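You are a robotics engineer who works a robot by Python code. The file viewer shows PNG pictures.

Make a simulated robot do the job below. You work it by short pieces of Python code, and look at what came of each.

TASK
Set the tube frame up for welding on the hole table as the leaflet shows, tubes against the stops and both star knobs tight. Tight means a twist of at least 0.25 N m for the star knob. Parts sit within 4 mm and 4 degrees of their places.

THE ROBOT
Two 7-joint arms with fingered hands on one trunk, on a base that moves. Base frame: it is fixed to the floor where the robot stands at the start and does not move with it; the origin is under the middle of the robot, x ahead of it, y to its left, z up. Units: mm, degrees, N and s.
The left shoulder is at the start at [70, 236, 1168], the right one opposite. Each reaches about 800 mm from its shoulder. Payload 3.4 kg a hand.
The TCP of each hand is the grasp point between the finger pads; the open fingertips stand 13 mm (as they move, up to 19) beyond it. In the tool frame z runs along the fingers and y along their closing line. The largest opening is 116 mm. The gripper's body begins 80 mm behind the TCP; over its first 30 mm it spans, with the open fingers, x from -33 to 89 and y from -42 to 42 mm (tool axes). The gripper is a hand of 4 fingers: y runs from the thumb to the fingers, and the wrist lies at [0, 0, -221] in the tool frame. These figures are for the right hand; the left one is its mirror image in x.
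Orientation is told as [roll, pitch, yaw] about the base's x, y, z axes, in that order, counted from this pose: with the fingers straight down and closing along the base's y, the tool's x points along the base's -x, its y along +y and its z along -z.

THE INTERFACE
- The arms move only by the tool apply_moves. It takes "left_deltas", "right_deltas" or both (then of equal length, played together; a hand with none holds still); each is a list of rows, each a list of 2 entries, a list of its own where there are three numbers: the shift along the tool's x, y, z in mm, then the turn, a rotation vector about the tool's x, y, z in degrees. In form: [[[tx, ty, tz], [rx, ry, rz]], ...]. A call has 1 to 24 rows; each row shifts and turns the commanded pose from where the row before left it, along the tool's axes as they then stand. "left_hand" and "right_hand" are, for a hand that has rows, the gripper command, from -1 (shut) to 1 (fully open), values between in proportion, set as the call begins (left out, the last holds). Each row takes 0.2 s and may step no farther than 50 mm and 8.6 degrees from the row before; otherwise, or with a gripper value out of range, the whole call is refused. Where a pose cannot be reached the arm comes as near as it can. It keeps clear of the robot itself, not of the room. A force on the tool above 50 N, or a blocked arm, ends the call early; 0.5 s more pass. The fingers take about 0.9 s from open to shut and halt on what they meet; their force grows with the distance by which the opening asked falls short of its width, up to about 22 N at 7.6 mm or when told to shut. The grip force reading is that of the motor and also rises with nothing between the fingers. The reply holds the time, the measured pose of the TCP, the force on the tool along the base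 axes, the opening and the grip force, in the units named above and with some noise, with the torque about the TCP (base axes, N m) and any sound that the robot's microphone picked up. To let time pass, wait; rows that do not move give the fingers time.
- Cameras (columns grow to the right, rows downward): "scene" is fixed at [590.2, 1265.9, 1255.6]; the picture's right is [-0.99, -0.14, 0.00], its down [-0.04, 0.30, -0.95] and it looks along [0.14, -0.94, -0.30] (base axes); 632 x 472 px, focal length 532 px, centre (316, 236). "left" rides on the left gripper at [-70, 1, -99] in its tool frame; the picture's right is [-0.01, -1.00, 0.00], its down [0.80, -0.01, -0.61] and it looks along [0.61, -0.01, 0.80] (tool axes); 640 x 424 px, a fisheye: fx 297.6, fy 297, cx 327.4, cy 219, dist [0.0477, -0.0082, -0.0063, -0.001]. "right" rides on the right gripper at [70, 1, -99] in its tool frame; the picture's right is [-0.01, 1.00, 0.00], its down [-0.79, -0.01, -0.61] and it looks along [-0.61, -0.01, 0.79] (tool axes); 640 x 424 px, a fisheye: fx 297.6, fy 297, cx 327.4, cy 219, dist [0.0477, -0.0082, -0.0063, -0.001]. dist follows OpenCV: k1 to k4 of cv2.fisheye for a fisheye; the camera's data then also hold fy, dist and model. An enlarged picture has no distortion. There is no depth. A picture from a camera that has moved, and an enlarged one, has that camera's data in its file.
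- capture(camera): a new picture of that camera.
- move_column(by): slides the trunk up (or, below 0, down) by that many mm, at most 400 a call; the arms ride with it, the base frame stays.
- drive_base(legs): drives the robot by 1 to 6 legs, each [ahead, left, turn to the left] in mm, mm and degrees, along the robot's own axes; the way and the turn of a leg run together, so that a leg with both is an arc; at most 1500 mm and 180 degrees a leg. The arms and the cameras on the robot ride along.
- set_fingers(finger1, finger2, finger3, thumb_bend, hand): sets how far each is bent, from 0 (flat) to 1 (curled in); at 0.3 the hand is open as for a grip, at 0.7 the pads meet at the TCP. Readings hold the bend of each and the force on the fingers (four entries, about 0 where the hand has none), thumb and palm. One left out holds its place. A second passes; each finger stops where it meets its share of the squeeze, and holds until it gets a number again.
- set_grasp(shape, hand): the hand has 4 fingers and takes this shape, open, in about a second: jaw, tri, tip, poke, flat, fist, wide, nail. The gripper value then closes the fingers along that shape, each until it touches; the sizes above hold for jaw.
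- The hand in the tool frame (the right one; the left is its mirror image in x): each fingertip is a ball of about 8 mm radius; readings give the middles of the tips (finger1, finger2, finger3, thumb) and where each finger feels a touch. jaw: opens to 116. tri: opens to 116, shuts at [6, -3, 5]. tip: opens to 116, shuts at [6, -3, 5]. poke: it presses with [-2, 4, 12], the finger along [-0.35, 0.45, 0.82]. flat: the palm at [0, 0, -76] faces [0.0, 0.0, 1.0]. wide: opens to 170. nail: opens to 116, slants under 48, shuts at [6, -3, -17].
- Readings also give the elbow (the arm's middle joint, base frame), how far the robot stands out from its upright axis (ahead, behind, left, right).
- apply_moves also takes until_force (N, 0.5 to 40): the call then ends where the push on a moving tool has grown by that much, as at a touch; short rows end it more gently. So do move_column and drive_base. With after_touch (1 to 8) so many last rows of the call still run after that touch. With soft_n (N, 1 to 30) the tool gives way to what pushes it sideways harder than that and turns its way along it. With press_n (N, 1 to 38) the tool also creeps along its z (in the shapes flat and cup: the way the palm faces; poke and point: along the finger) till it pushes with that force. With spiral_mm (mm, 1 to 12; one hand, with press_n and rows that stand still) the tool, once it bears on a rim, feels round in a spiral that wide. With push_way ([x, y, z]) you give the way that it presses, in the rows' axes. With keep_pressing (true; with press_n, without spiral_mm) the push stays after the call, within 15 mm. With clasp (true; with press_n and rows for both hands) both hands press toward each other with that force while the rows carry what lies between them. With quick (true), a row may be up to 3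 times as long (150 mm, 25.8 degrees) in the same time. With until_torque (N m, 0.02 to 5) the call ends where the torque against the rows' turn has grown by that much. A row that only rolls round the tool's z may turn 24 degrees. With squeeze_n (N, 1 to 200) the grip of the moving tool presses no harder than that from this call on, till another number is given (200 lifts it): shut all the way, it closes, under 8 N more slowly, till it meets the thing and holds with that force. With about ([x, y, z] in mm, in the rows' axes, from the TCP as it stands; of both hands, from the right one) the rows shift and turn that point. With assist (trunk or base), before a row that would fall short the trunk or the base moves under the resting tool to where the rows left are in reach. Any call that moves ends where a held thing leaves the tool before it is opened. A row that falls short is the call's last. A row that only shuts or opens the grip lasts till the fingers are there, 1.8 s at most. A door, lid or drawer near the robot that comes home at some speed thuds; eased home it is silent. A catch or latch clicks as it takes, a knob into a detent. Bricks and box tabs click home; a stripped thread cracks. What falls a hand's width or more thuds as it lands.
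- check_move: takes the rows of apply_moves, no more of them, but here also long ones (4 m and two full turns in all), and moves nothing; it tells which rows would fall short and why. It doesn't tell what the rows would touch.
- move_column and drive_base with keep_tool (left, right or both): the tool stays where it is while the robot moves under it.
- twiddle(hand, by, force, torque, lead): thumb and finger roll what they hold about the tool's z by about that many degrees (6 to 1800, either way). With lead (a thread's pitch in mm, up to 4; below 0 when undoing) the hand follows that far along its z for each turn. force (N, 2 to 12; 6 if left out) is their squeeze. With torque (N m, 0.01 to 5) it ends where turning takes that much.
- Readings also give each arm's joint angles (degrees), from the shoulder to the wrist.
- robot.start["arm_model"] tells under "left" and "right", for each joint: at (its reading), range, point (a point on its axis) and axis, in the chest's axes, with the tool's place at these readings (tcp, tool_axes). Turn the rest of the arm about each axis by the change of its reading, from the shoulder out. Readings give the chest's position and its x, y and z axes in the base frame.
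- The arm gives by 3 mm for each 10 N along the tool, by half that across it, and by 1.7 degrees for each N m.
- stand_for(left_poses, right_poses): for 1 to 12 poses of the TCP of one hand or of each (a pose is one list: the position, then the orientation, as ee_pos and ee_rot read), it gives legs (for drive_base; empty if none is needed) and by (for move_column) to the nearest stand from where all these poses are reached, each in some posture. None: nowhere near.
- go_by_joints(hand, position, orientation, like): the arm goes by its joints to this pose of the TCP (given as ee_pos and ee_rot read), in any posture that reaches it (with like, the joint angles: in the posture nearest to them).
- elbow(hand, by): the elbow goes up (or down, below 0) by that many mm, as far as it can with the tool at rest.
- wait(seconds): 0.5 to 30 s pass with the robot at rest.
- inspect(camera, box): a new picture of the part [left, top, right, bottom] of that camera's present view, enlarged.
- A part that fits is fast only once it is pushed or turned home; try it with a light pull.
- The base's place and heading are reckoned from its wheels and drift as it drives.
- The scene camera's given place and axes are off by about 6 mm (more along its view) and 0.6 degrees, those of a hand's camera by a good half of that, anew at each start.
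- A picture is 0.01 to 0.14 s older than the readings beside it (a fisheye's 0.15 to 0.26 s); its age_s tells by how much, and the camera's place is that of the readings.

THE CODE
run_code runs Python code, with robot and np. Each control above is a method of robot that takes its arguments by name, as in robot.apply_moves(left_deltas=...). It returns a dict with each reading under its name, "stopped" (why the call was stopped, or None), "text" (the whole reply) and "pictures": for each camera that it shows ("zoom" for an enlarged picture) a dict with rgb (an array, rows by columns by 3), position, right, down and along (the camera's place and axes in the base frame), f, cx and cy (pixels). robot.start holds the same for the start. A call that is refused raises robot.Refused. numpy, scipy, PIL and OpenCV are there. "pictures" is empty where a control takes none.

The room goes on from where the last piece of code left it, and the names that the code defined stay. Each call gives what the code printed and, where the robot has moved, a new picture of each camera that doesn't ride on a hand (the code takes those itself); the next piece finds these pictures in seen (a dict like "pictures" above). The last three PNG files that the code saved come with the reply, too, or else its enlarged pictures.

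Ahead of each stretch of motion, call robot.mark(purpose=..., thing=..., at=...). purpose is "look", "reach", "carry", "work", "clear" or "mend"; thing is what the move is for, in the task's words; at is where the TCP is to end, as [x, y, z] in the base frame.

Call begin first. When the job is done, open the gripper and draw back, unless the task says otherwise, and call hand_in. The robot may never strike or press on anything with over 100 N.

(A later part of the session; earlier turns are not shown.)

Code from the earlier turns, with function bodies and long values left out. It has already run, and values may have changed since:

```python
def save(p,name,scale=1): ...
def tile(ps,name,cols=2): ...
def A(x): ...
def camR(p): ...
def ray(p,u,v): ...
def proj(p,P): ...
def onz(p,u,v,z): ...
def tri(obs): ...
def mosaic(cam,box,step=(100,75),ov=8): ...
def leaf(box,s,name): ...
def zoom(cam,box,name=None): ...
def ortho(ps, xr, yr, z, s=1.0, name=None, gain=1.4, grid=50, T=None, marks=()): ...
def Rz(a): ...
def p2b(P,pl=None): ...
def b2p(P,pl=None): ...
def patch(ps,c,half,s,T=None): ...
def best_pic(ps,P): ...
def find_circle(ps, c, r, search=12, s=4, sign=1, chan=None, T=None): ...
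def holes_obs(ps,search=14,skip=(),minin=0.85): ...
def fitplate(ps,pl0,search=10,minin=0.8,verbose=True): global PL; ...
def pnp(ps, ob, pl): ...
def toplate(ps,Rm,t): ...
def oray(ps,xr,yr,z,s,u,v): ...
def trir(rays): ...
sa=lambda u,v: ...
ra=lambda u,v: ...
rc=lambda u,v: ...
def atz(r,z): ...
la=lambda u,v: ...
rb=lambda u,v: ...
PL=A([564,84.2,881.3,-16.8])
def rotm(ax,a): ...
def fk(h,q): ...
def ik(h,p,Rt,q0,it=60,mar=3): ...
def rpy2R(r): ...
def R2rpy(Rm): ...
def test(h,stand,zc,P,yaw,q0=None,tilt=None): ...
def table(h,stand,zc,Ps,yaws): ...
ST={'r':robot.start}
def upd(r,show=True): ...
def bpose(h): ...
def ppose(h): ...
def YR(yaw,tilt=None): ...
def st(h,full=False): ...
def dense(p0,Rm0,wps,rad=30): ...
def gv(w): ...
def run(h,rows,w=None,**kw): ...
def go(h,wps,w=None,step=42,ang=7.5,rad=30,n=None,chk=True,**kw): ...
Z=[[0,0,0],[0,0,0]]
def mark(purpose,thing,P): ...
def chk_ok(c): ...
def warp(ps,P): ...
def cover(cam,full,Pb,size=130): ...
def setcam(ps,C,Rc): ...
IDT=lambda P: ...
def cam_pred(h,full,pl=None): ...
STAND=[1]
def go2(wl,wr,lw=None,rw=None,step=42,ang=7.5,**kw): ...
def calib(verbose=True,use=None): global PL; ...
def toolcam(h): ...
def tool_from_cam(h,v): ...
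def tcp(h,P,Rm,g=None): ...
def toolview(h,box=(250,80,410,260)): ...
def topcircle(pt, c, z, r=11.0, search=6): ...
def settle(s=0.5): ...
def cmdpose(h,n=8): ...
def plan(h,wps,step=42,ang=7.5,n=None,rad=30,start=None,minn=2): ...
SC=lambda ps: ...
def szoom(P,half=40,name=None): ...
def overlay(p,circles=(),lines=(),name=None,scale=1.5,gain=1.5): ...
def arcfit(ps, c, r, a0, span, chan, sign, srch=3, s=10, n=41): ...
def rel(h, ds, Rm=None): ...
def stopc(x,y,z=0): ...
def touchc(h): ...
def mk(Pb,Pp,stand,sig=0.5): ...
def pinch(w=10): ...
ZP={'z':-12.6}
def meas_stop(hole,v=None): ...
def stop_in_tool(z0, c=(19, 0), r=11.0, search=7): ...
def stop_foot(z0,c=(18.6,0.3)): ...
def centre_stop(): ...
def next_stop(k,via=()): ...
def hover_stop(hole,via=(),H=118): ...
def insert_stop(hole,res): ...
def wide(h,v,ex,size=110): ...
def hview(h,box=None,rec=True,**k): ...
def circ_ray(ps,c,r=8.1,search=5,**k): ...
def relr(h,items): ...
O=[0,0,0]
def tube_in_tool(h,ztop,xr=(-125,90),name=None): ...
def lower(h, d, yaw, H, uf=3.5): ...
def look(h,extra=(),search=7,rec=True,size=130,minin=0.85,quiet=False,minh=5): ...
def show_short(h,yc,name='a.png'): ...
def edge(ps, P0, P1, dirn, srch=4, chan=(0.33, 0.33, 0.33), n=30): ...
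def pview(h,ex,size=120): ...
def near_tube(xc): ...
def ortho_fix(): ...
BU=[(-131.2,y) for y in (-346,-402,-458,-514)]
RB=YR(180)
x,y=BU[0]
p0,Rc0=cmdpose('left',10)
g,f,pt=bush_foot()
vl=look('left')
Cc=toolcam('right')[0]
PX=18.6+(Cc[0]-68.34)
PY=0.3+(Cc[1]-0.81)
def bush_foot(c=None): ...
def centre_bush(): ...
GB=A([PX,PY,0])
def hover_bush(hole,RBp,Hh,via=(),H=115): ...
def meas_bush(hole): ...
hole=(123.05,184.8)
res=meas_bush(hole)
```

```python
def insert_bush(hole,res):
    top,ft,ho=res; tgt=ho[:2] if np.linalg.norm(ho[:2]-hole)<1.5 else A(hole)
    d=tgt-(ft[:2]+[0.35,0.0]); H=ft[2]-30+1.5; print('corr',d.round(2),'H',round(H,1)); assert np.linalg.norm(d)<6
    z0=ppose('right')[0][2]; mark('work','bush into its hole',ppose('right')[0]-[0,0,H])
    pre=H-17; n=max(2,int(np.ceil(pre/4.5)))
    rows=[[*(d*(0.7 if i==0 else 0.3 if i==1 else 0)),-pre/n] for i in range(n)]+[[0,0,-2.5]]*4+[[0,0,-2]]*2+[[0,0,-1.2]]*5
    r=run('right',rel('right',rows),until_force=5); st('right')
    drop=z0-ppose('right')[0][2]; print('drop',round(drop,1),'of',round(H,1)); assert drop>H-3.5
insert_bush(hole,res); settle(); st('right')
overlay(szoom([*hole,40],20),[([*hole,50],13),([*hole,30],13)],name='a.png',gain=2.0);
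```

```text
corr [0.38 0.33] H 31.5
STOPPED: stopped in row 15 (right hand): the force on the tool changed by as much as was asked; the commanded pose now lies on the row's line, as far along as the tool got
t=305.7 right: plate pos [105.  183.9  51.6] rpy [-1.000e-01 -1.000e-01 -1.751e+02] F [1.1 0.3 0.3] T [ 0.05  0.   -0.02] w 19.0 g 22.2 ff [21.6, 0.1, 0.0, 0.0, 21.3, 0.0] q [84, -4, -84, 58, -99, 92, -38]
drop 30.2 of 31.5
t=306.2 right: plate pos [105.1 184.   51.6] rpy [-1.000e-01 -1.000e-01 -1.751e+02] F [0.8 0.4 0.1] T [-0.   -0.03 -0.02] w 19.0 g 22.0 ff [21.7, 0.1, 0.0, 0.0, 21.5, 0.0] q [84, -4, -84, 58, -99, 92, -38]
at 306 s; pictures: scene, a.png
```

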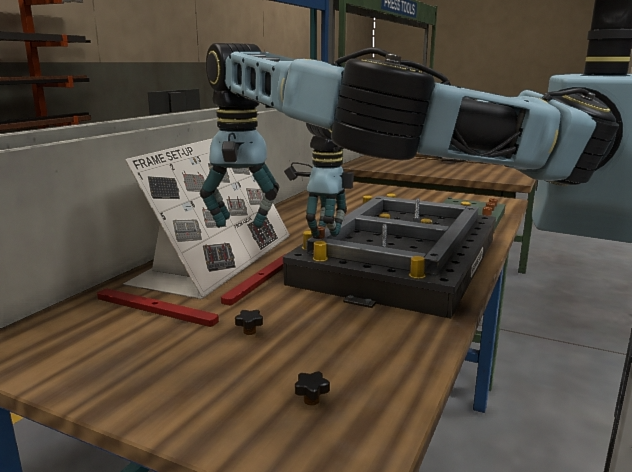

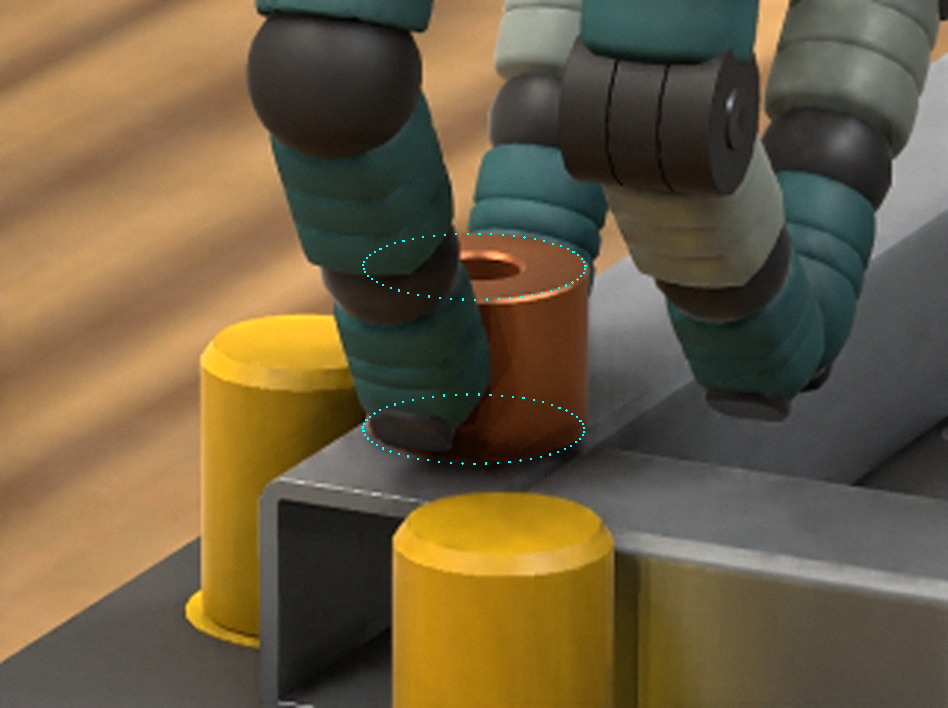

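```python
def next_bush(k,via=()):
    x,y=BU[k]; mark('clear','bush',ppose('right')[0]+[0,0,40])
    run('right',[Z],w=38)
    p0,Rc0=cmdpose('right',14); mark('reach','next bush',tcp('right',[x,y,-17],RB,GB))
    go('right',[(p0+[0,0,50],Rc0,28),*via,(tcp('right',[x,y,95],RB,GB),RB,45),(tcp('right',[x,y,20],RB,GB),RB,5),(tcp('right',[x,y,-17],RB,GB),RB)],step=38)
    settle(0.7); centre_bush()
def insert_bush(hole,res):
    top,ft,ho=res; tgt=ho[:2] if np.linalg.norm(ho[:2]-hole)<1.5 else A(hole)
    d=tgt-(ft[:2]+[0.1,0.0]); H=ft[2]-30+0.3; print('corr',d.round(2),'H',round(H,1)); assert np.linalg.norm(d)<6
    z0=ppose('right')[0][2]; mark('work','bush into its hole',ppose('right')[0]-[0,0,H])
    pre=H-16; n=max(2,int(np.ceil(pre/4.5)))
    rows=[[*(d*(0.7 if i==0 else 0.3 if i==1 else 0)),-pre/n] for i in range(n)]+[[0,0,-2.5]]*4+[[0,0,-2]]*2+[[0,0,-1.2]]*5
    r=run('right',rel('right',rows),until_force=5); st('right')
    drop=z0-ppose('right')[0][2]; print('drop',round(drop,1),'of',round(H,1)); assert drop>H-3
next_bush(1); pinch(w=8); settle()
hole=(123.1,-185.6); hover_bush(hole,YR(175),25); res=meas_bush(hole)
```

```text
t=313.1 right: plate pos [-147.1 -403.1  -17.1] rpy [ 1.000e-01 -3.000e-01 -1.798e+02] F [ 0.1  0.3 -0.1] T [-0.    0.01 -0.01] w 39.1 g 0.0 ff [0.0, 0.1, 0.0, 0.0, 0.0, 0.0] q [70, 107, -89, 107, -90, 71, -95]
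off [0.06 0.28] 0.0
pinch [21.1, 0.0, 0.2, 0.1, 20.8, 0.0] [[19.6, 13.4, 4.4], None, None, [17.9, -12.2, 3.0]]
t=319.7 right: plate pos [ 104.6 -183.2   78.1] rpy [-1.000e-01 -1.000e-01  1.751e+02] F [-0.1 -0.4 -1. ] T [0.01 0.03 0.04] w 20.7 g 21.8 ff [20.0, 0.0, 0.1, 0.1, 20.0, 0.0] q [80, 50, -73, 82, -98, 98, -59]
look right: 12 holes rms 0.08 cam [ 171.5 -190.   174.5] vs pred [-0.34  1.17 -0.97] rot [0.   0.05 0.03]
top [ 121.97 -184.84   76.64] 12.98 foot [ 121.9  -184.77   56.64] 0.0 hole [ 123.23 -185.04   30.  ] 0.01
at 321 s; pictures: scene, a.png
```

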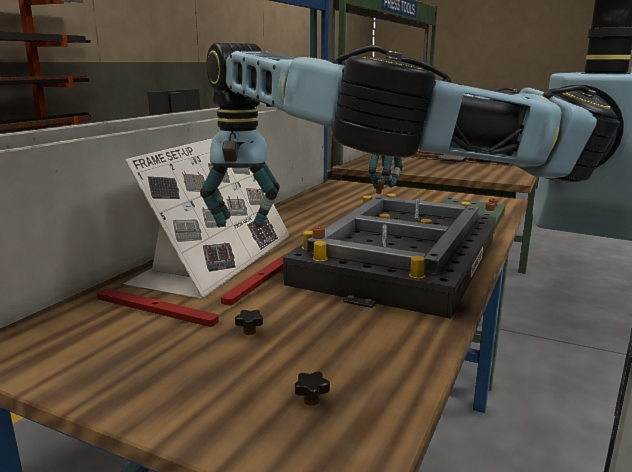

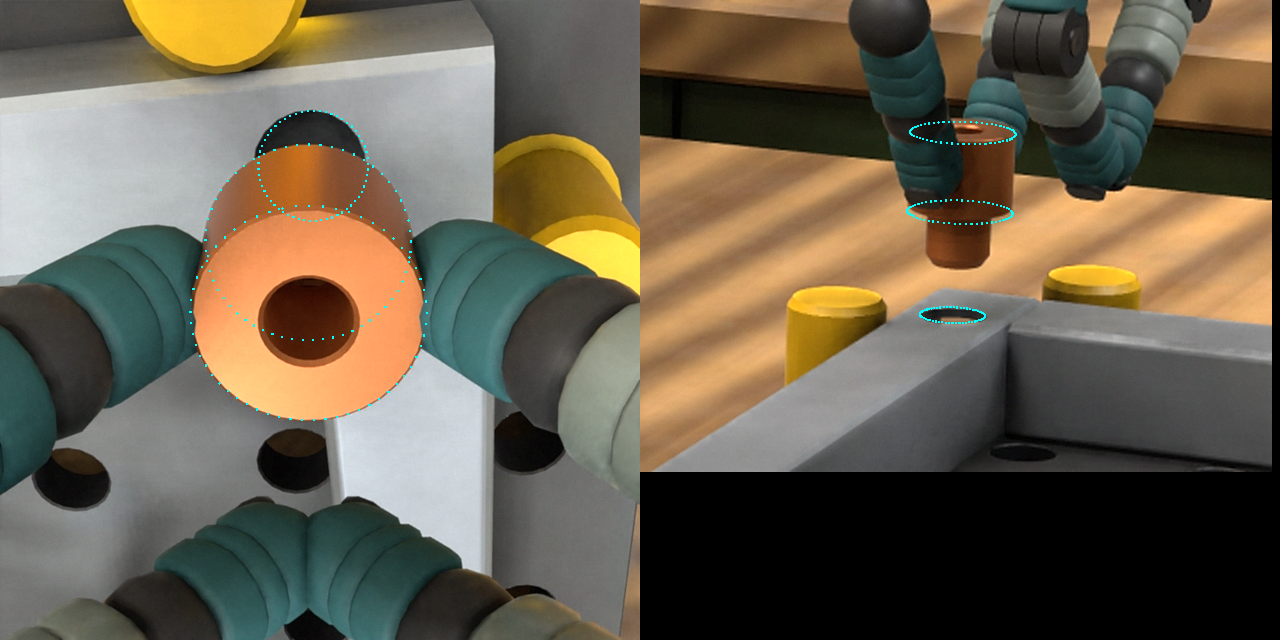

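```python
insert_bush(hole,res)
next_bush(2); pinch(w=8); settle()
hole=(-120.0,184.4); hover_bush(hole,YR(180),25,via=[([-50,-120,120],RB,170)]); res=meas_bush(hole)
```

```text
corr [ 1.23 -0.28] H 26.9
STOPPED: stopped in row 14 (right hand): the force on the tool changed by as much as was asked; the commanded pose now lies on the row's line, as far along as the tool got
t=323.9 right: plate pos [ 104.9 -182.9   49.3] rpy [-1.000e-01 -1.000e-01  1.751e+02] F [0.2 0.7 0. ] T [0.01 0.   0.04] w 20.2 g 21.7 ff [20.8, 0.0, 0.0, 0.1, 21.0, 0.0] q [77, 50, -74, 81, -99, 94, -60]
drop 28.8 of 26.9
t=329.3 right: plate pos [-147.3 -460.2  -16.1] rpy [  -0.2   -0.3 -179.7] F [1.2 0.3 0. ] T [ 0.01  0.   -0.03] w 36.8 g 0.0 ff [0.0, 0.1, 0.0, 0.0, 0.1, 0.0] q [66, 103, -86, 92, -85, 71, -106]
off [-0.66 -1.47] 0.0
pinch [22.2, 0.1, 0.1, 0.1, 23.3, 0.0] [[19.2, 14.0, 5.0], None, None, [18.0, -12.1, 5.8]]
t=337.6 right: plate pos [-136.5  183.9   76.4] rpy [   0.2   -0.2 -179.8] F [-0.2 -1.  -0.9] T [0.01 0.01 0.03] w 15.3 g 21.8 ff [22.5, 0.0, 0.0, 0.0, 22.4, 0.0] q [84, 8, -86, 118, -94, 96, 15]
look right: 5 holes rms 0.03 cam [-69.  184.3 173.3] vs pred [ 0.62  1.19 -0.12] rot [-0.    0.04 -0.05]
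top [-119.16  183.95   74.44] 12.9 foot [-119.21  184.31   54.44] 0.0 hole [-119.47  184.95   30.  ] 0.01
at 339 s; pictures: scene, a.png
```

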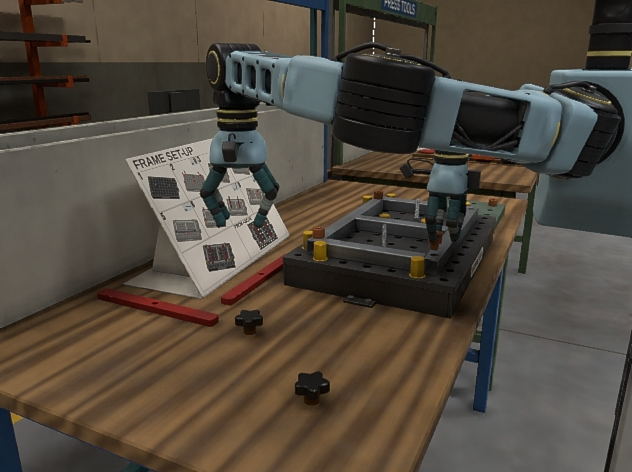

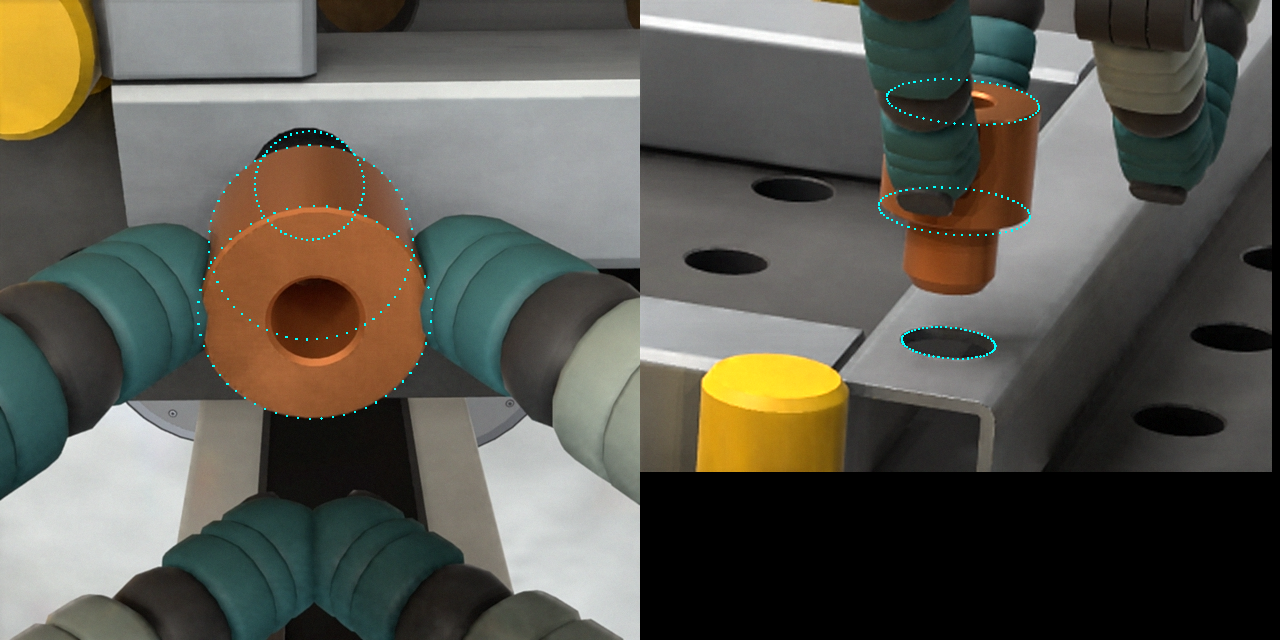

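```python
insert_bush(hole,res)
next_bush(3,via=[([-50,-120,105],RB,170)]); pinch(w=8); settle()
hole=(-119.7,-185.2); hover_bush(hole,YR(180),25,H=100); res=meas_bush(hole)
```

```text
corr [-0.37  0.64] H 24.7
STOPPED: stopped in row 13 (right hand): the force on the tool changed by as much as was asked; the commanded pose now lies on the row's line, as far along as the tool got
t=341.6 right: plate pos [-135.8  184.    51. ] rpy [ 3.000e-01 -1.000e-01 -1.799e+02] F [ 0.6 -2.4 -1.3] T [-0.1   0.02 -0.03] w 15.5 g 21.9 ff [24.5, 0.0, 0.1, 0.0, 22.6, 0.0] q [82, 8, -89, 118, -97, 94, 14]
drop 25.9 of 24.7
t=348.9 right: plate pos [-150.3 -513.3  -16.7] rpy [  0.2   0.2 179.8] F [ 0.6 -0.4  0.7] T [-0.02  0.03  0.  ] w 37.8 g 0.0 ff [0.0, 0.1, 0.0, 0.0, 0.0, 0.0] q [67, 99, -87, 78, -82, 72, -117]
off [2.02 1.14] 0.0
pinch [21.0, 0.0, 0.0, 0.1, 20.8, 0.0] [[19.4, 14.4, 4.1], None, None, [17.5, -12.1, 4.0]]
t=355.3 right: plate pos [-137.1 -182.8   74.6] rpy [ 1.000e-01 -1.000e-01 -1.797e+02] F [ 0.8 -0.4 -1.8] T [-0.01  0.04 -0.02] w 19.2 g 22.3 ff [21.3, 0.0, 0.0, 0.0, 21.3, 0.0] q [77, 98, -75, 142, -88, 90, -50]
look right: 6 holes rms 0.05 cam [ -70.  -184.2  171.9] vs pred [-0.75 -0.16 -1.07] rot [-0.05  0.06 -0.19]
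top [-118.2  -184.71   75.19] 13.06 foot [-118.79 -184.43   55.19] 0.0 hole [-119.8 -185.1   30. ] 0.01
at 356 s; pictures: scene, a.png
```

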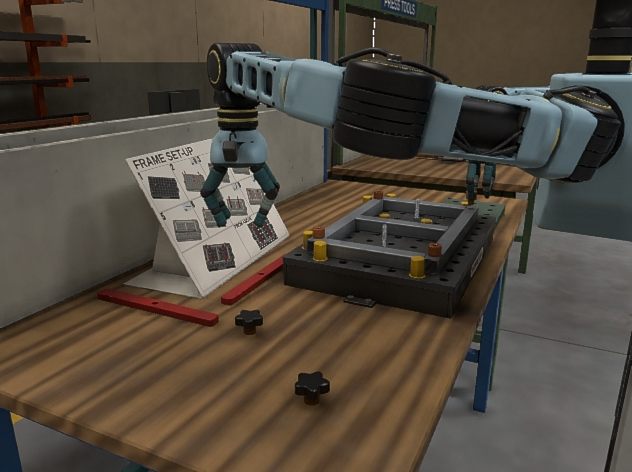

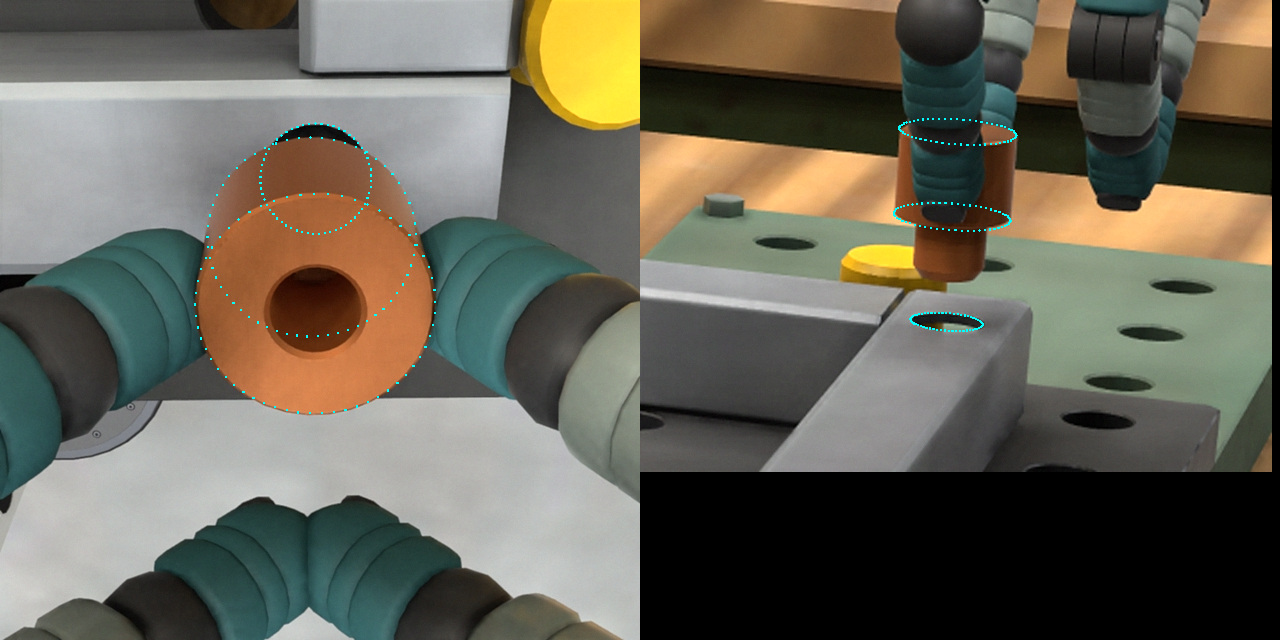

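```python
insert_bush(hole,res)
mark('clear','bush',ppose('right')[0]+[0,0,80]); run('right',[Z],w=38)
calib(verbose=False)
V5=pview('left',[[x,y,-50] for x in range(100,480,25) for y in range(100,520,25)])
ortho(V5,(90,480),(90,520),-50.1,2.6,'a.png',gain=1.5,grid=20,marks=[(230,243.2),(331.6,453.7)])
c0=b2p([*ST['r']['robot x, y, heading'][:2],0]); hd=ST['r']['robot x, y, heading'][2]-PL[3]; print(c0,hd)
for sE in ((-384,200,-30),(-360,170,-22)):
    print(sE)
    table('left',sE,1168,[(230,243,-45),(331.6,453.7,-45),(331.6,453.7,100),(0,-125,48),(0,-125,120),(0,125,48),(126,448,-30),(-54.5,576,-30)],(0,90))
```

```text
corr [-1.12 -0.67] H 25.5
STOPPED: stopped in row 14 (right hand): the force on the tool changed by as much as was asked; the commanded pose now lies on the row's line, as far along as the tool got
t=359.6 right: plate pos [-138.1 -184.8   50. ] rpy [ 2.000e-01 -1.000e-01 -1.797e+02] F [ 1.1 -0.9  0.1] T [-0.02 -0.03 -0.01] w 19.2 g 22.1 ff [22.0, 0.0, 0.1, 0.0, 21.5, 0.1] q [73, 98, -78, 142, -93, 85, -50]
drop 24.1 of 25.5
[-410.53547405  162.1521131  -881.32484763] -4.6299575752064825
(-384, 200, -30)
(230, 243, -45)  | y0 e0 [75, 58, -89, 84, -97, 78, -33] | y90 e0 [77, 58, -92, 85, -96, 77, 57]
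(331.6, 453.7, -45)  | y0 e0 [75, 62, -89, 45, -86, 76, -77] | y90 e0 [76, 62, -91, 46, -85, 76, 13]
(331.6, 453.7, 100)  | y0 e0 [94, 66, -90, 52, -91, 95, -74] | y90 e0 [96, 66, -92, 52, -90, 94, 16]
(0, -125, 48)  | y0 e0 [89, -7, -92, 57, -90, 88, 4] | y90 e0 [92, -8, -97, 57, -84, 85, 94]
(0, -125, 120)  | y0 e0 [96, -8, -89, 56, -85, 94, 4] | y90 e0 [100, -8, -95, 56, -78, 91, 93]
(0, 125, 48)  | y0 e0 [86, 47, -90, 125, -93, 89, 18] | y90 e0 [92, 47, -96, 125, -91, 86, 108]
(126, 448, -30)  | y0 e0 [76, 104, -97, 116, -96, 71, -47] | y90 e0 [79, 104, -99, 116, -96, 72, 43]
(-54.5, 576, -30)  | y0 e0 [42, 144, -100, 135, -87, 36, -74] | y90 e0 [42, 144, -100, 135, -86, 36, 16]
(-360, 170, -22)
(230, 243, -45)  | y0 e0 [75, 51, -89, 85, -98, 79, -34] | y90 e0 [78, 51, -92, 85, -97, 78, 56]
(331.6, 453.7, -45)  | y0 e0 [75, 54, -87, 44, -89, 77, -78] | y90 e0 [76, 54, -89, 44, -88, 77, 12]
(331.6, 453.7, 100)  | y0 e0 [93, 58, -89, 51, -91, 95, -76] | y90 e0 [95, 58, -91, 51, -90, 94, 14]
(0, -125, 48)  | y0 e0 [89, -14, -93, 60, -89, 87, 5] | y90 e0 [93, -14, -98, 60, -83, 84, 95]
(0, -125, 120)  | y0 e0 [97, -14, -89, 59, -83, 93, 5] | y90 e0 [102, -14, -95, 59, -76, 89, 94]
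(0, 125, 48)  | y0 e0 [87, 41, -91, 126, -93, 89, 17] | y90 e0 [93, 41, -96, 126, -91, 85, 107]
(126, 448, -30)  | y0 e0 [75, 97, -94, 116, -97, 72, -48] | y90 e0 [78, 97, -97, 116, -97, 73, 42]
(-54.5, 576, -30)  | y0 e0 [75, 144, -107, 134, -99, 64, -77] | y90 e0 [75, 144, -107, 134, -99, 63, 13]
at 361 s; pictures: scene, a.png
```

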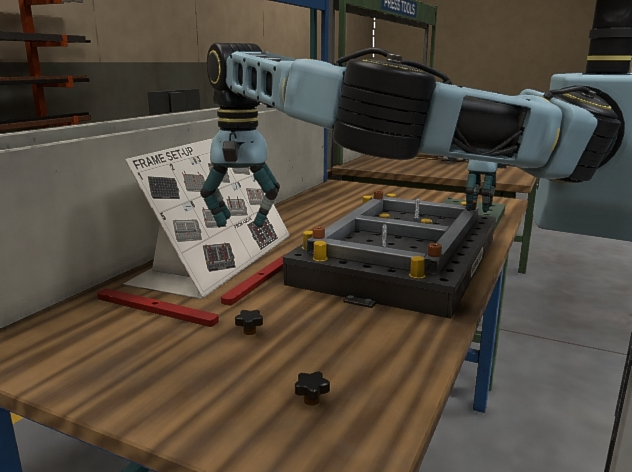

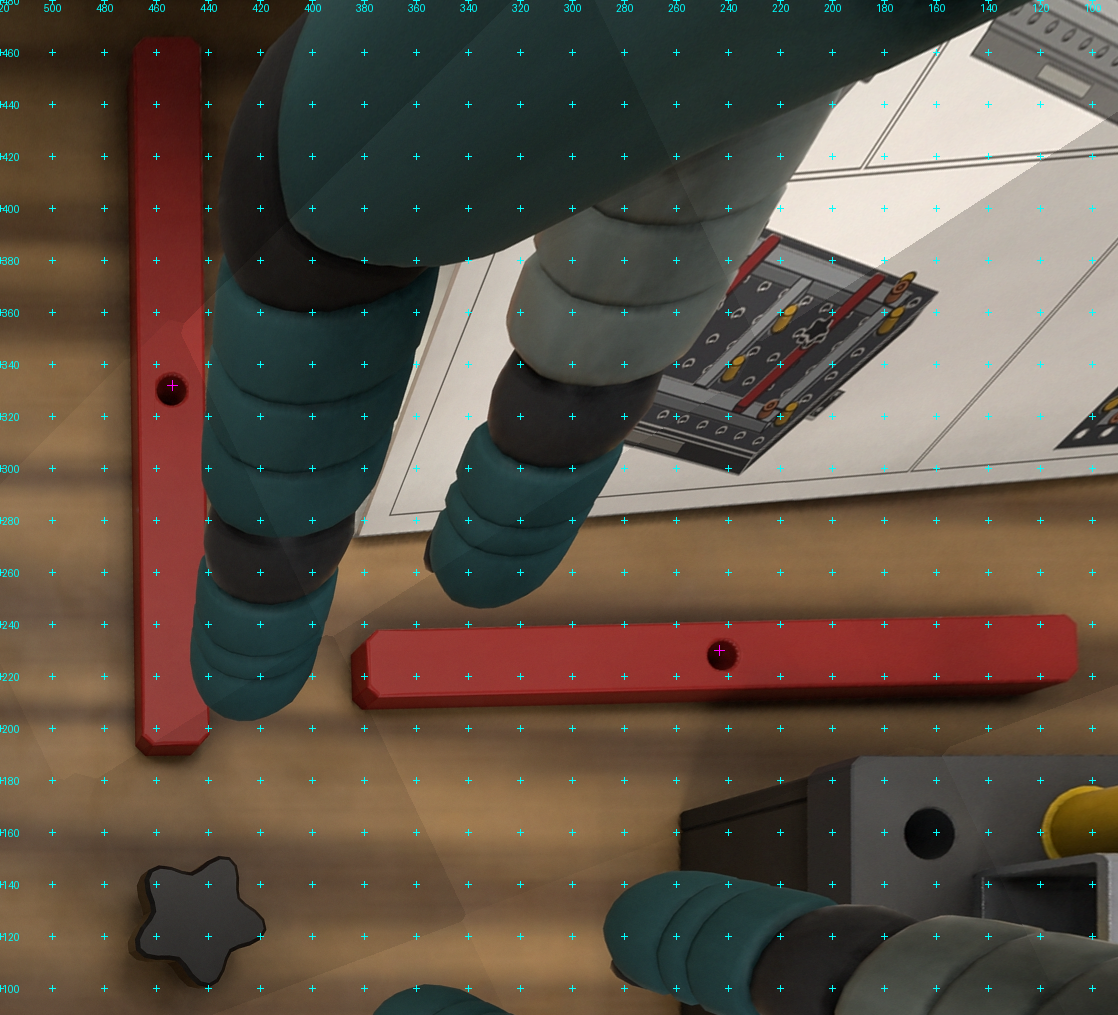

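```python
p0,Rc0=cmdpose('right')
go('right',[(p0+[0,0,45],Rc0,10),(p0+[20,0,100],Rc0,45),([79,-229,150],YR(107.4))])
mark('reach','first red bar',[230,243,-45])
r=upd(robot.drive_base(legs=[[47.5,19.4,-17.4]])); settle(1.0); STAND[0]=4
print(b2p([*ST['r']['robot x, y, heading'][:2],0]),ST['r']['robot x, y, heading'][2]-PL[3])
vr=look('right',search=12); vl=look('left',search=12); calib()
st('right'); st('left')
save(vr['full'],'a.png',1.3); save(vl['full'],'b.png',1.3)
```

```text
t=364.2 right: plate pos [  79.6 -228.2  152.5] rpy [-1.000e-01 -1.000e-01  1.077e+02] F [-0.9  0.1 -0.7] T [-0.02 -0.03  0.  ] w 39.1 g 0.0 ff [0.0, 0.0, 0.1, 0.1, 0.0, 0.0] q [86, 57, -70, 84, -94, 107, 4]
[-357.49480892  165.88009422 -881.32484763] -21.72995757520648
look right: 9 holes rms 0.03 cam [ -11.7 -417.   249.5] vs pred [-5.28 -1.61 -0.47] rot [-0.04 -0.03 -0.55]
look left: 5 holes rms 0.03 cam [231.8 370.6 250.8] vs pred [ 2.64 -4.84 -0.18] rot [ 0.04 -0.07 -0.5 ]
PL [566.12  91.03 881.79 -15.52] HE L [ 0.08  0.06 -0.04  1.91 -1.89 -3.88] R [ 0.11 -0.12  0.22  0.12  1.81  2.24]
   left [ 73. 192. 165.] [0.24 0.08 0.72] [ 0.    0.02 -0.01]
   left [-151.   61.  173.] [-0.26 -0.01  0.14] [0.03 0.08 0.05]
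   right [ -64. -297.  237.] [-0.67  0.04  0.25] [-0.12  0.14 -0.05]
   left [-150.   61.  130.] [ 0.53 -0.26 -0.46] [0.04 0.04 0.03]
   left [-150.  128.  122.] [-0.29 -0.18  0.75] [-0.05  0.04 -0.08]
   right [172. 188. 179.] [ 0.23  0.01 -0.08] [-0.05 -0.02 -0.13]
   right [ 172. -190.  174.] [-0.32  0.97 -0.72] [0.01 0.05 0.04]
   right [ -12. -417.  250.] [-0. -0. -0.] [-0.03 -0.02  0.  ]
t=367.0 right: plate pos [ -11.6 -350.2  151.1] rpy [-0.1 -0.1 90.1] F [0.1 0.1 0. ] T [-0.02  0.03 -0.01] w 39.1 g 0.0 ff [0.0, 0.1, 0.1, 0.0, 0.0, 0.1] q [86, 57, -70, 84, -94, 107, 4]
t=367.0 left: plate pos [239.7 298.5 149.5] rpy [ 0.  -0.1 97.3] F [-0.7 -1.2  0. ] T [-0.02 -0.01 -0.05] w 41.5 g 0.1 ff [0.0, 0.0, 0.0, 0.0, 0.0, 0.0] q [108, 60, -99, 88, -82, 97, 57]
at 367 s; pictures: scene, a.png, b.png
```

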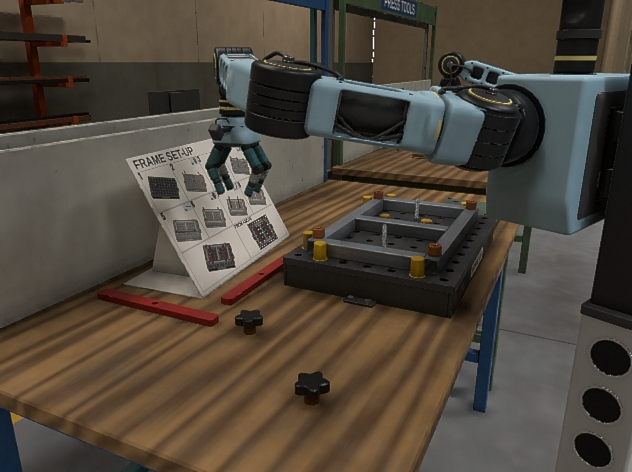

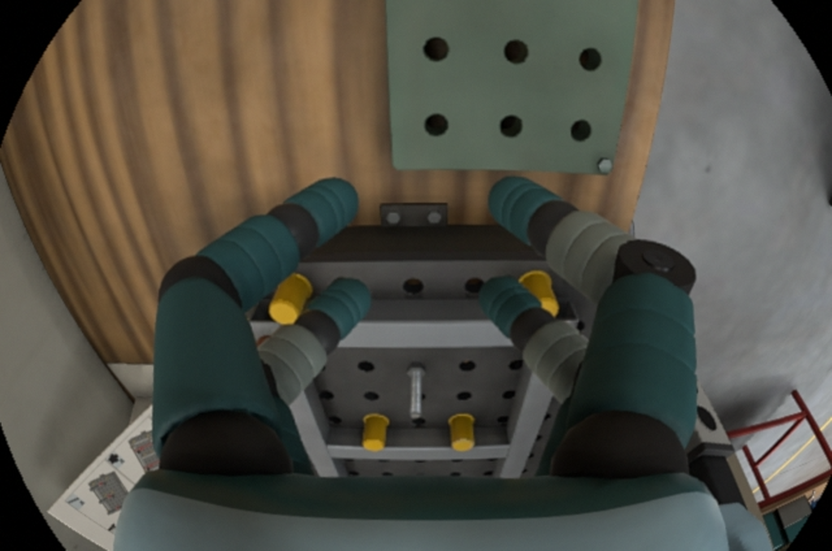

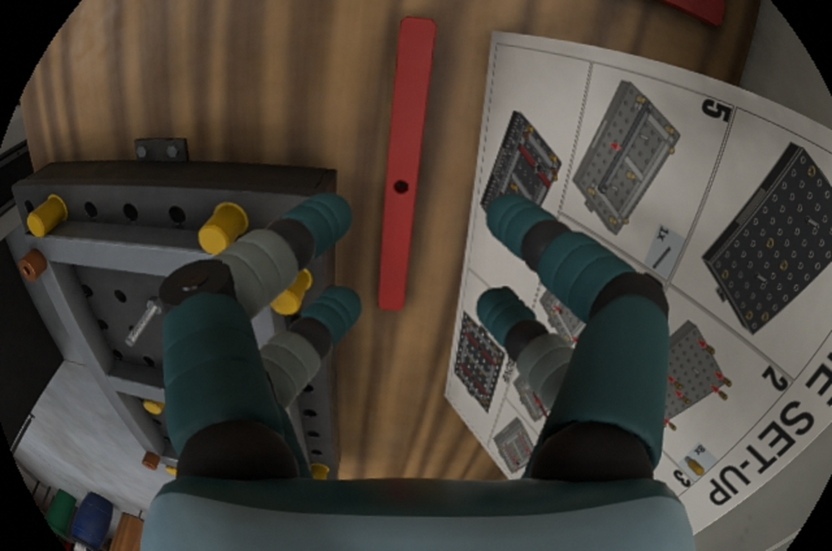

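```python
V6=wide('left',vl,[[x,y,-50] for x in range(160,300,25) for y in range(100,400,25)],110)
print(circ_ray(V6,[230,243,-50.1],r=6,search=5,chan=[1,0,0])[1])
ortho(V6,(150,310),(90,400),-50.1,4,'a.png',gain=1.5,grid=20,marks=[(230,243.2)])
p,Rm=tool_from_cam('left',vl); zs=szoom(p+[0,0,35],38); save(zs,'b.png',2)
cs=[]
for x in (-19,19):
    for s in (-1,1):
        cs.append((p+Rm@A([x,s*29,8.5]),8)); cs.append((p+Rm@A([x,s*49,-37]),9))
overlay(zs,cs,name='b.png',scale=2,gain=1.6); print(ST['r']['left_fingertips'])
```

```text
(array([229.91609418, 242.96247636, -50.1       ]), np.float64(5.745274988512966), np.float64(1.0))
[[-19.3, 29.4, 3.3], [19.0, 28.9, 5.5], [19.2, -28.9, 4.0], [-18.4, -29.1, 4.9]]
at 367 s; pictures: a.png, b.png
```

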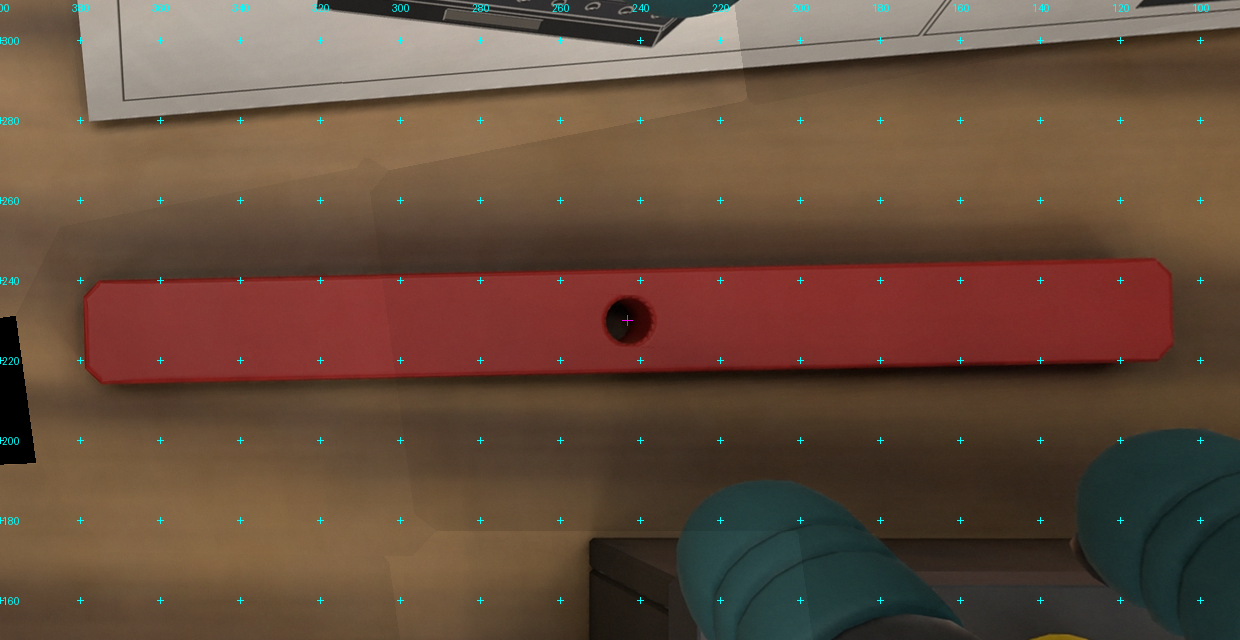

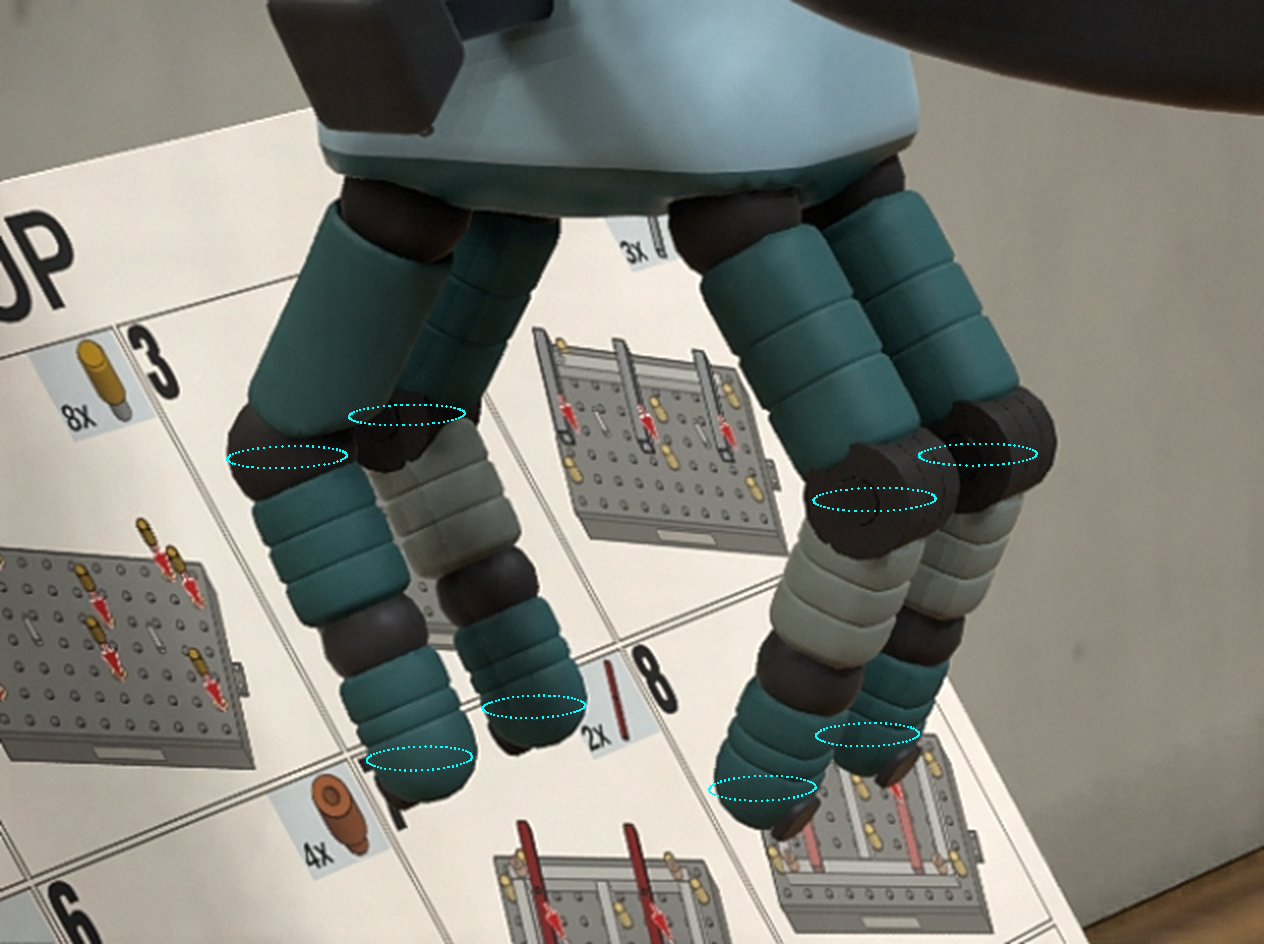

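```python
RR=YR(91.25)
mark('reach','first red bar',[229,289,-47])
go('left',[([229,289,30],RR,30),([229,289,-37],RR)],w=42,step=30)
settle(); z=ppose('left')[0][2]; ps=tube_in_tool('left',z+50.1,xr=(-90,130),name='a.png')
ee=[round(s*12.8+edge(ps,[x0,s*12.8,z+50.1],[x0+20,s*12.8,z+50.1],[0,1,0],5,chan=(1,-1,0))[0],2) for x0 in (-65,70) for s in (-1,1)]; print(ee)
dy=np.mean(ee); assert abs(dy)<4
r=run('left',[[[0,dy,2],O],[[0,0,2],O]]+[[[0,0,1.3],O]]*10,until_force=3); st('left',True)
```

```text
t=369.0 left: plate pos [229.2 289.3 -36. ] rpy [ 0.2 -0.3 91.3] F [-0.1 -0.5  0.1] T [-0.02 -0.01  0.  ] w 41.5 g 0.0 ff [0.1, 0.0, 0.0, 0.1, 0.1, 0.0] q [90, 59, -108, 89, -90, 72, 54]
[np.float64(-12.1), np.float64(14.0), np.float64(-11.6), np.float64(14.5)]
STOPPED: stopped in row 11 (left hand): the force on the tool changed by as much as was asked; the commanded pose now lies on the row's line, as far along as the tool got
t=372.2 left: plate pos [228.5 288.6 -47.9] rpy [ 0.1 -0.2 91.3] F [-0.2 -0.1  1.3] T [-0.04  0.02  0.  ] w 42.1 g 0.0 ff [0.1, 0.4, 0.2, 0.0, 1.1, 0.0] q [89, 58, -108, 89, -90, 71, 54]
  tips [[-19.3, 29.4, 3.3], [19.0, 28.9, 5.5], [19.2, -28.9, 4.0], [-18.4, -29.1, 4.9]] bend [0.56, 0.55, 0.56, 0.56] chest [264.7, 349.2, 1167.9]
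at 372 s; pictures: scene, a.png
```

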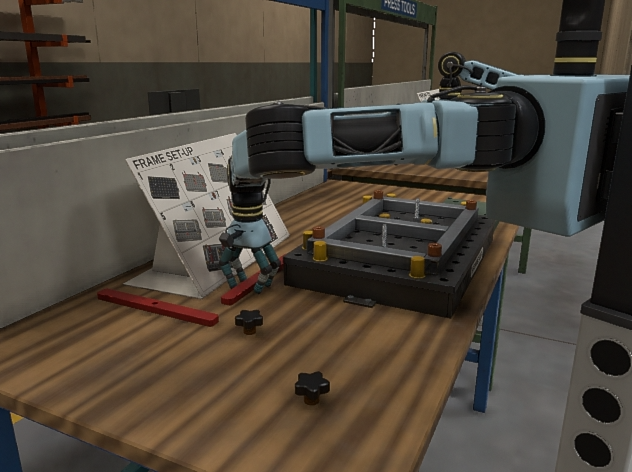

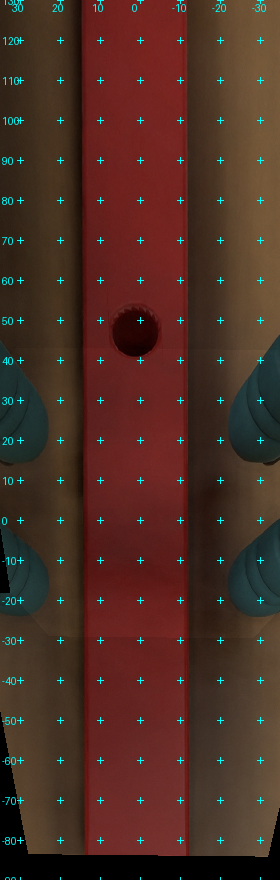

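```python
mark('work','first red bar clear of the plate',[238.5,297,-47])
run('left',[Z],w=0); st('left'); print(ST['r']['left_touch'])
run('left',rel('left',[[3,2,0.3],[4,3,0.2],[3,3,0],O])); st('left')
run('left',[Z],w=35); settle(); st('left')
def bar_in_tool(ztop,xh,name='a.png'):
    ps=tube_in_tool('left',ztop,xr=(-90,130),name=name)
    ee=[s*12.9+edge(ps,[x0,s*12.9,ztop],[x0+20,s*12.9,ztop],[0,1,0],5,chan=(1,-1,0))[0] for x0 in (-70,80) for s in (-1,1)]
    y0,y1=np.mean(ee[:2]),np.mean(ee[2:]); ang=np.degrees(np.arctan((y1-y0)/150)); yc=y0+(y1-y0)*60/150
    f=circ_ray(ps,[xh,yc,ztop],r=5.8,search=7,chan=[1,0,0])[1]
    print('edges',np.round(ee,2),'y',round(yc,2),'ang',round(ang,2),'hole',f); return yc,ang,f,ps
z=ppose('left')[0][2]; yc,ang,f,ps=bar_in_tool(z+50.1,46)
```

```text
t=373.1 left: plate pos [228.  288.1 -47.9] rpy [ 0.1 -0.2 91.3] F [ 1.7 -0.1  2.3] T [ 0.01 -0.04  0.  ] w 25.4 g 0.1 ff [0.3, 0.2, 0.2, 0.0, 3.6, 0.0] q [89, 58, -108, 89, -90, 71, 54]
[[-19.2, 12.8, 3.8], None, None, [-17.4, -19.9, 11.9]]
t=374.3 left: plate pos [238.2 296.6 -47.7] rpy [ 0.3 -0.2 91.2] F [-1.1 -0.7 -0.2] T [-0.04  0.11 -0.06] w 22.8 g 22.2 ff [19.6, 21.7, 18.2, 0.0, 19.9, 0.1] q [88, 58, -108, 86, -89, 71, 51]
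t=375.8 left: plate pos [239.2 296.8 -47.8] rpy [ 0.1 -0.2 91.3] F [ 1.1 -0.2 -0.2] T [-0.   -0.03 -0.01] w 34.5 g 0.0 ff [0.0, 0.0, 0.0, 0.0, 0.5, 0.0] q [89, 58, -108, 86, -90, 71, 52]
edges [-12.7  13.2 -11.1  14.7] y 0.87 ang 0.59 hole (array([45.39354699,  1.23204321,  2.30986416]), np.float64(5.729871480759023), np.float64(1.0))
at 376 s; pictures: scene, a.png
```

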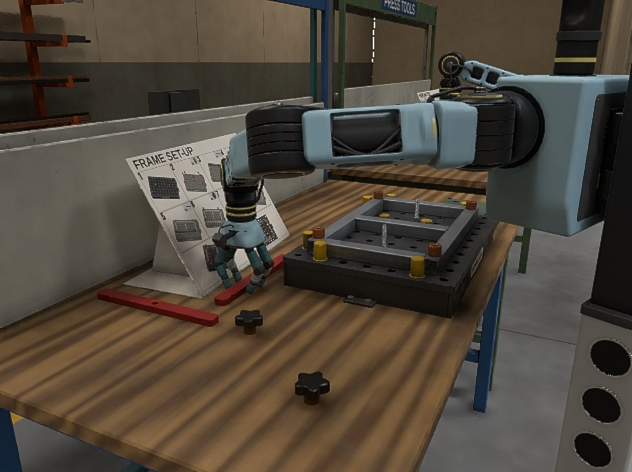

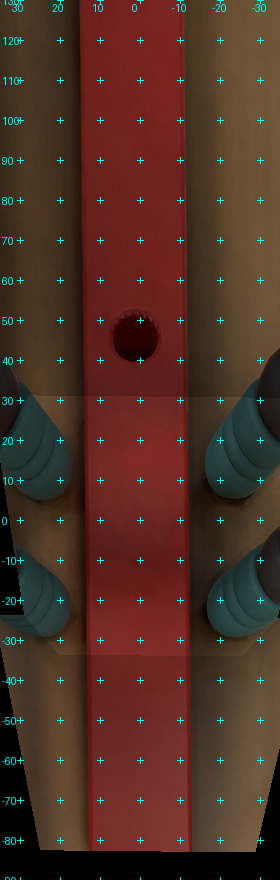

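```python
mark('reach','first red bar',[239,251,-47])
run('left',[[[7,0.2,-0.9],[0,0,0.2]],[[13,0.4,-0.3],[0,0,0.2]],[[13,0.3,0],[0,0,0.2]],[[8.5,0.2,0.3],O],[[3.7,0.1,0.3],O]]); settle(); st('left')
run('left',[Z],w=0); settle(); st('left',True); print(ST['r']['left_touch']); zp=ppose('left')[0][2]
assert min(np.array(ST['r']['left_finger forces'])[[0,1,2,4]])>12
yc,ang,f,ps=bar_in_tool(zp+50.1,0,'a.png')
mark('carry','first red bar',[0,-125,46])
p0,Rc0=cmdpose('left',10)
go('left',[(p0+[1,0,30],Rc0,10),(p0+[1,0,125],Rc0)],step=22); settle(); st('left',True)
yc,ang,f,ps=bar_in_tool(zp+50.1,0,'b.png'); szoom([239,250,70],75,'c.png');
```

```text
t=377.8 left: plate pos [236.7 252.1 -47.9] rpy [ 0.   0.1 90.5] F [-0.1  0.3  0.9] T [-0.05  0.02 -0.02] w 34.2 g 0.1 ff [0.0, 0.0, 0.1, 0.1, 0.0, 0.0] q [88, 52, -107, 84, -90, 71, 55]
t=379.6 left: plate pos [237.9 251.7 -48.1] rpy [ 0.   0.2 90.5] F [ 1.9 -0.3 -0.1] T [-0.03 -0.01  0.01] w 23.3 g 21.8 ff [19.2, 19.1, 20.2, 0.0, 20.5, 0.0] q [88, 52, -106, 84, -89, 71, 55]
  tips [[-19.4, 17.4, 4.3], [18.6, 16.6, 4.6], [18.3, -18.9, 4.1], [-19.1, -18.0, 3.6]] bend [0.64, 0.64, 0.63, 0.62] chest [267.0, 348.9, 1168.7]
[[-18.8, 12.0, 3.9], [19.4, 12.5, 4.2], [18.4, -14.2, 4.8], [-19.1, -14.0, 3.8]]
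edges [-13.   13.1 -13.8  12. ] y -0.33 ang -0.36 hole (array([ 1.00905998, -0.36750463,  2.00986416]), np.float64(5.800400023871433), np.float64(0.9722222222222222))
t=381.7 left: plate pos [238.8 250.3  77. ] rpy [ 0.1  0.1 90.5] F [ 0.3 -0.  -7.5] T [ 0.   -0.01 -0.06] w 23.3 g 22.0 ff [19.7, 19.1, 18.7, 0.0, 19.9, 0.0] q [102, 54, -103, 88, -83, 87, 55]
t=382.2 left: plate pos [239.1 250.7  77.3] rpy [ 0.1  0.1 90.5] F [ 0.7  0.4 -7.4] T [ 0.02 -0.    0.  ] w 23.3 g 21.8 ff [19.6, 19.1, 18.7, 0.0, 20.0, 0.0] q [102, 54, -103, 88, -83, 87, 55]
  tips [[-19.4, 17.4, 4.3], [18.6, 16.6, 4.6], [18.3, -18.9, 4.1], [-19.1, -18.0, 3.6]] bend [0.64, 0.64, 0.63, 0.62] chest [267.2, 348.0, 1165.9]
edges [-12.8  13.2 -13.7  11.9] y -0.24 ang -0.42 hole (array([ 0.58983298, -0.35331842,  2.00986416]), np.float64(5.798343291991404), np.float64(0.7777777777777778))
at 382 s; pictures: scene, a.png, b.png, c.png
```

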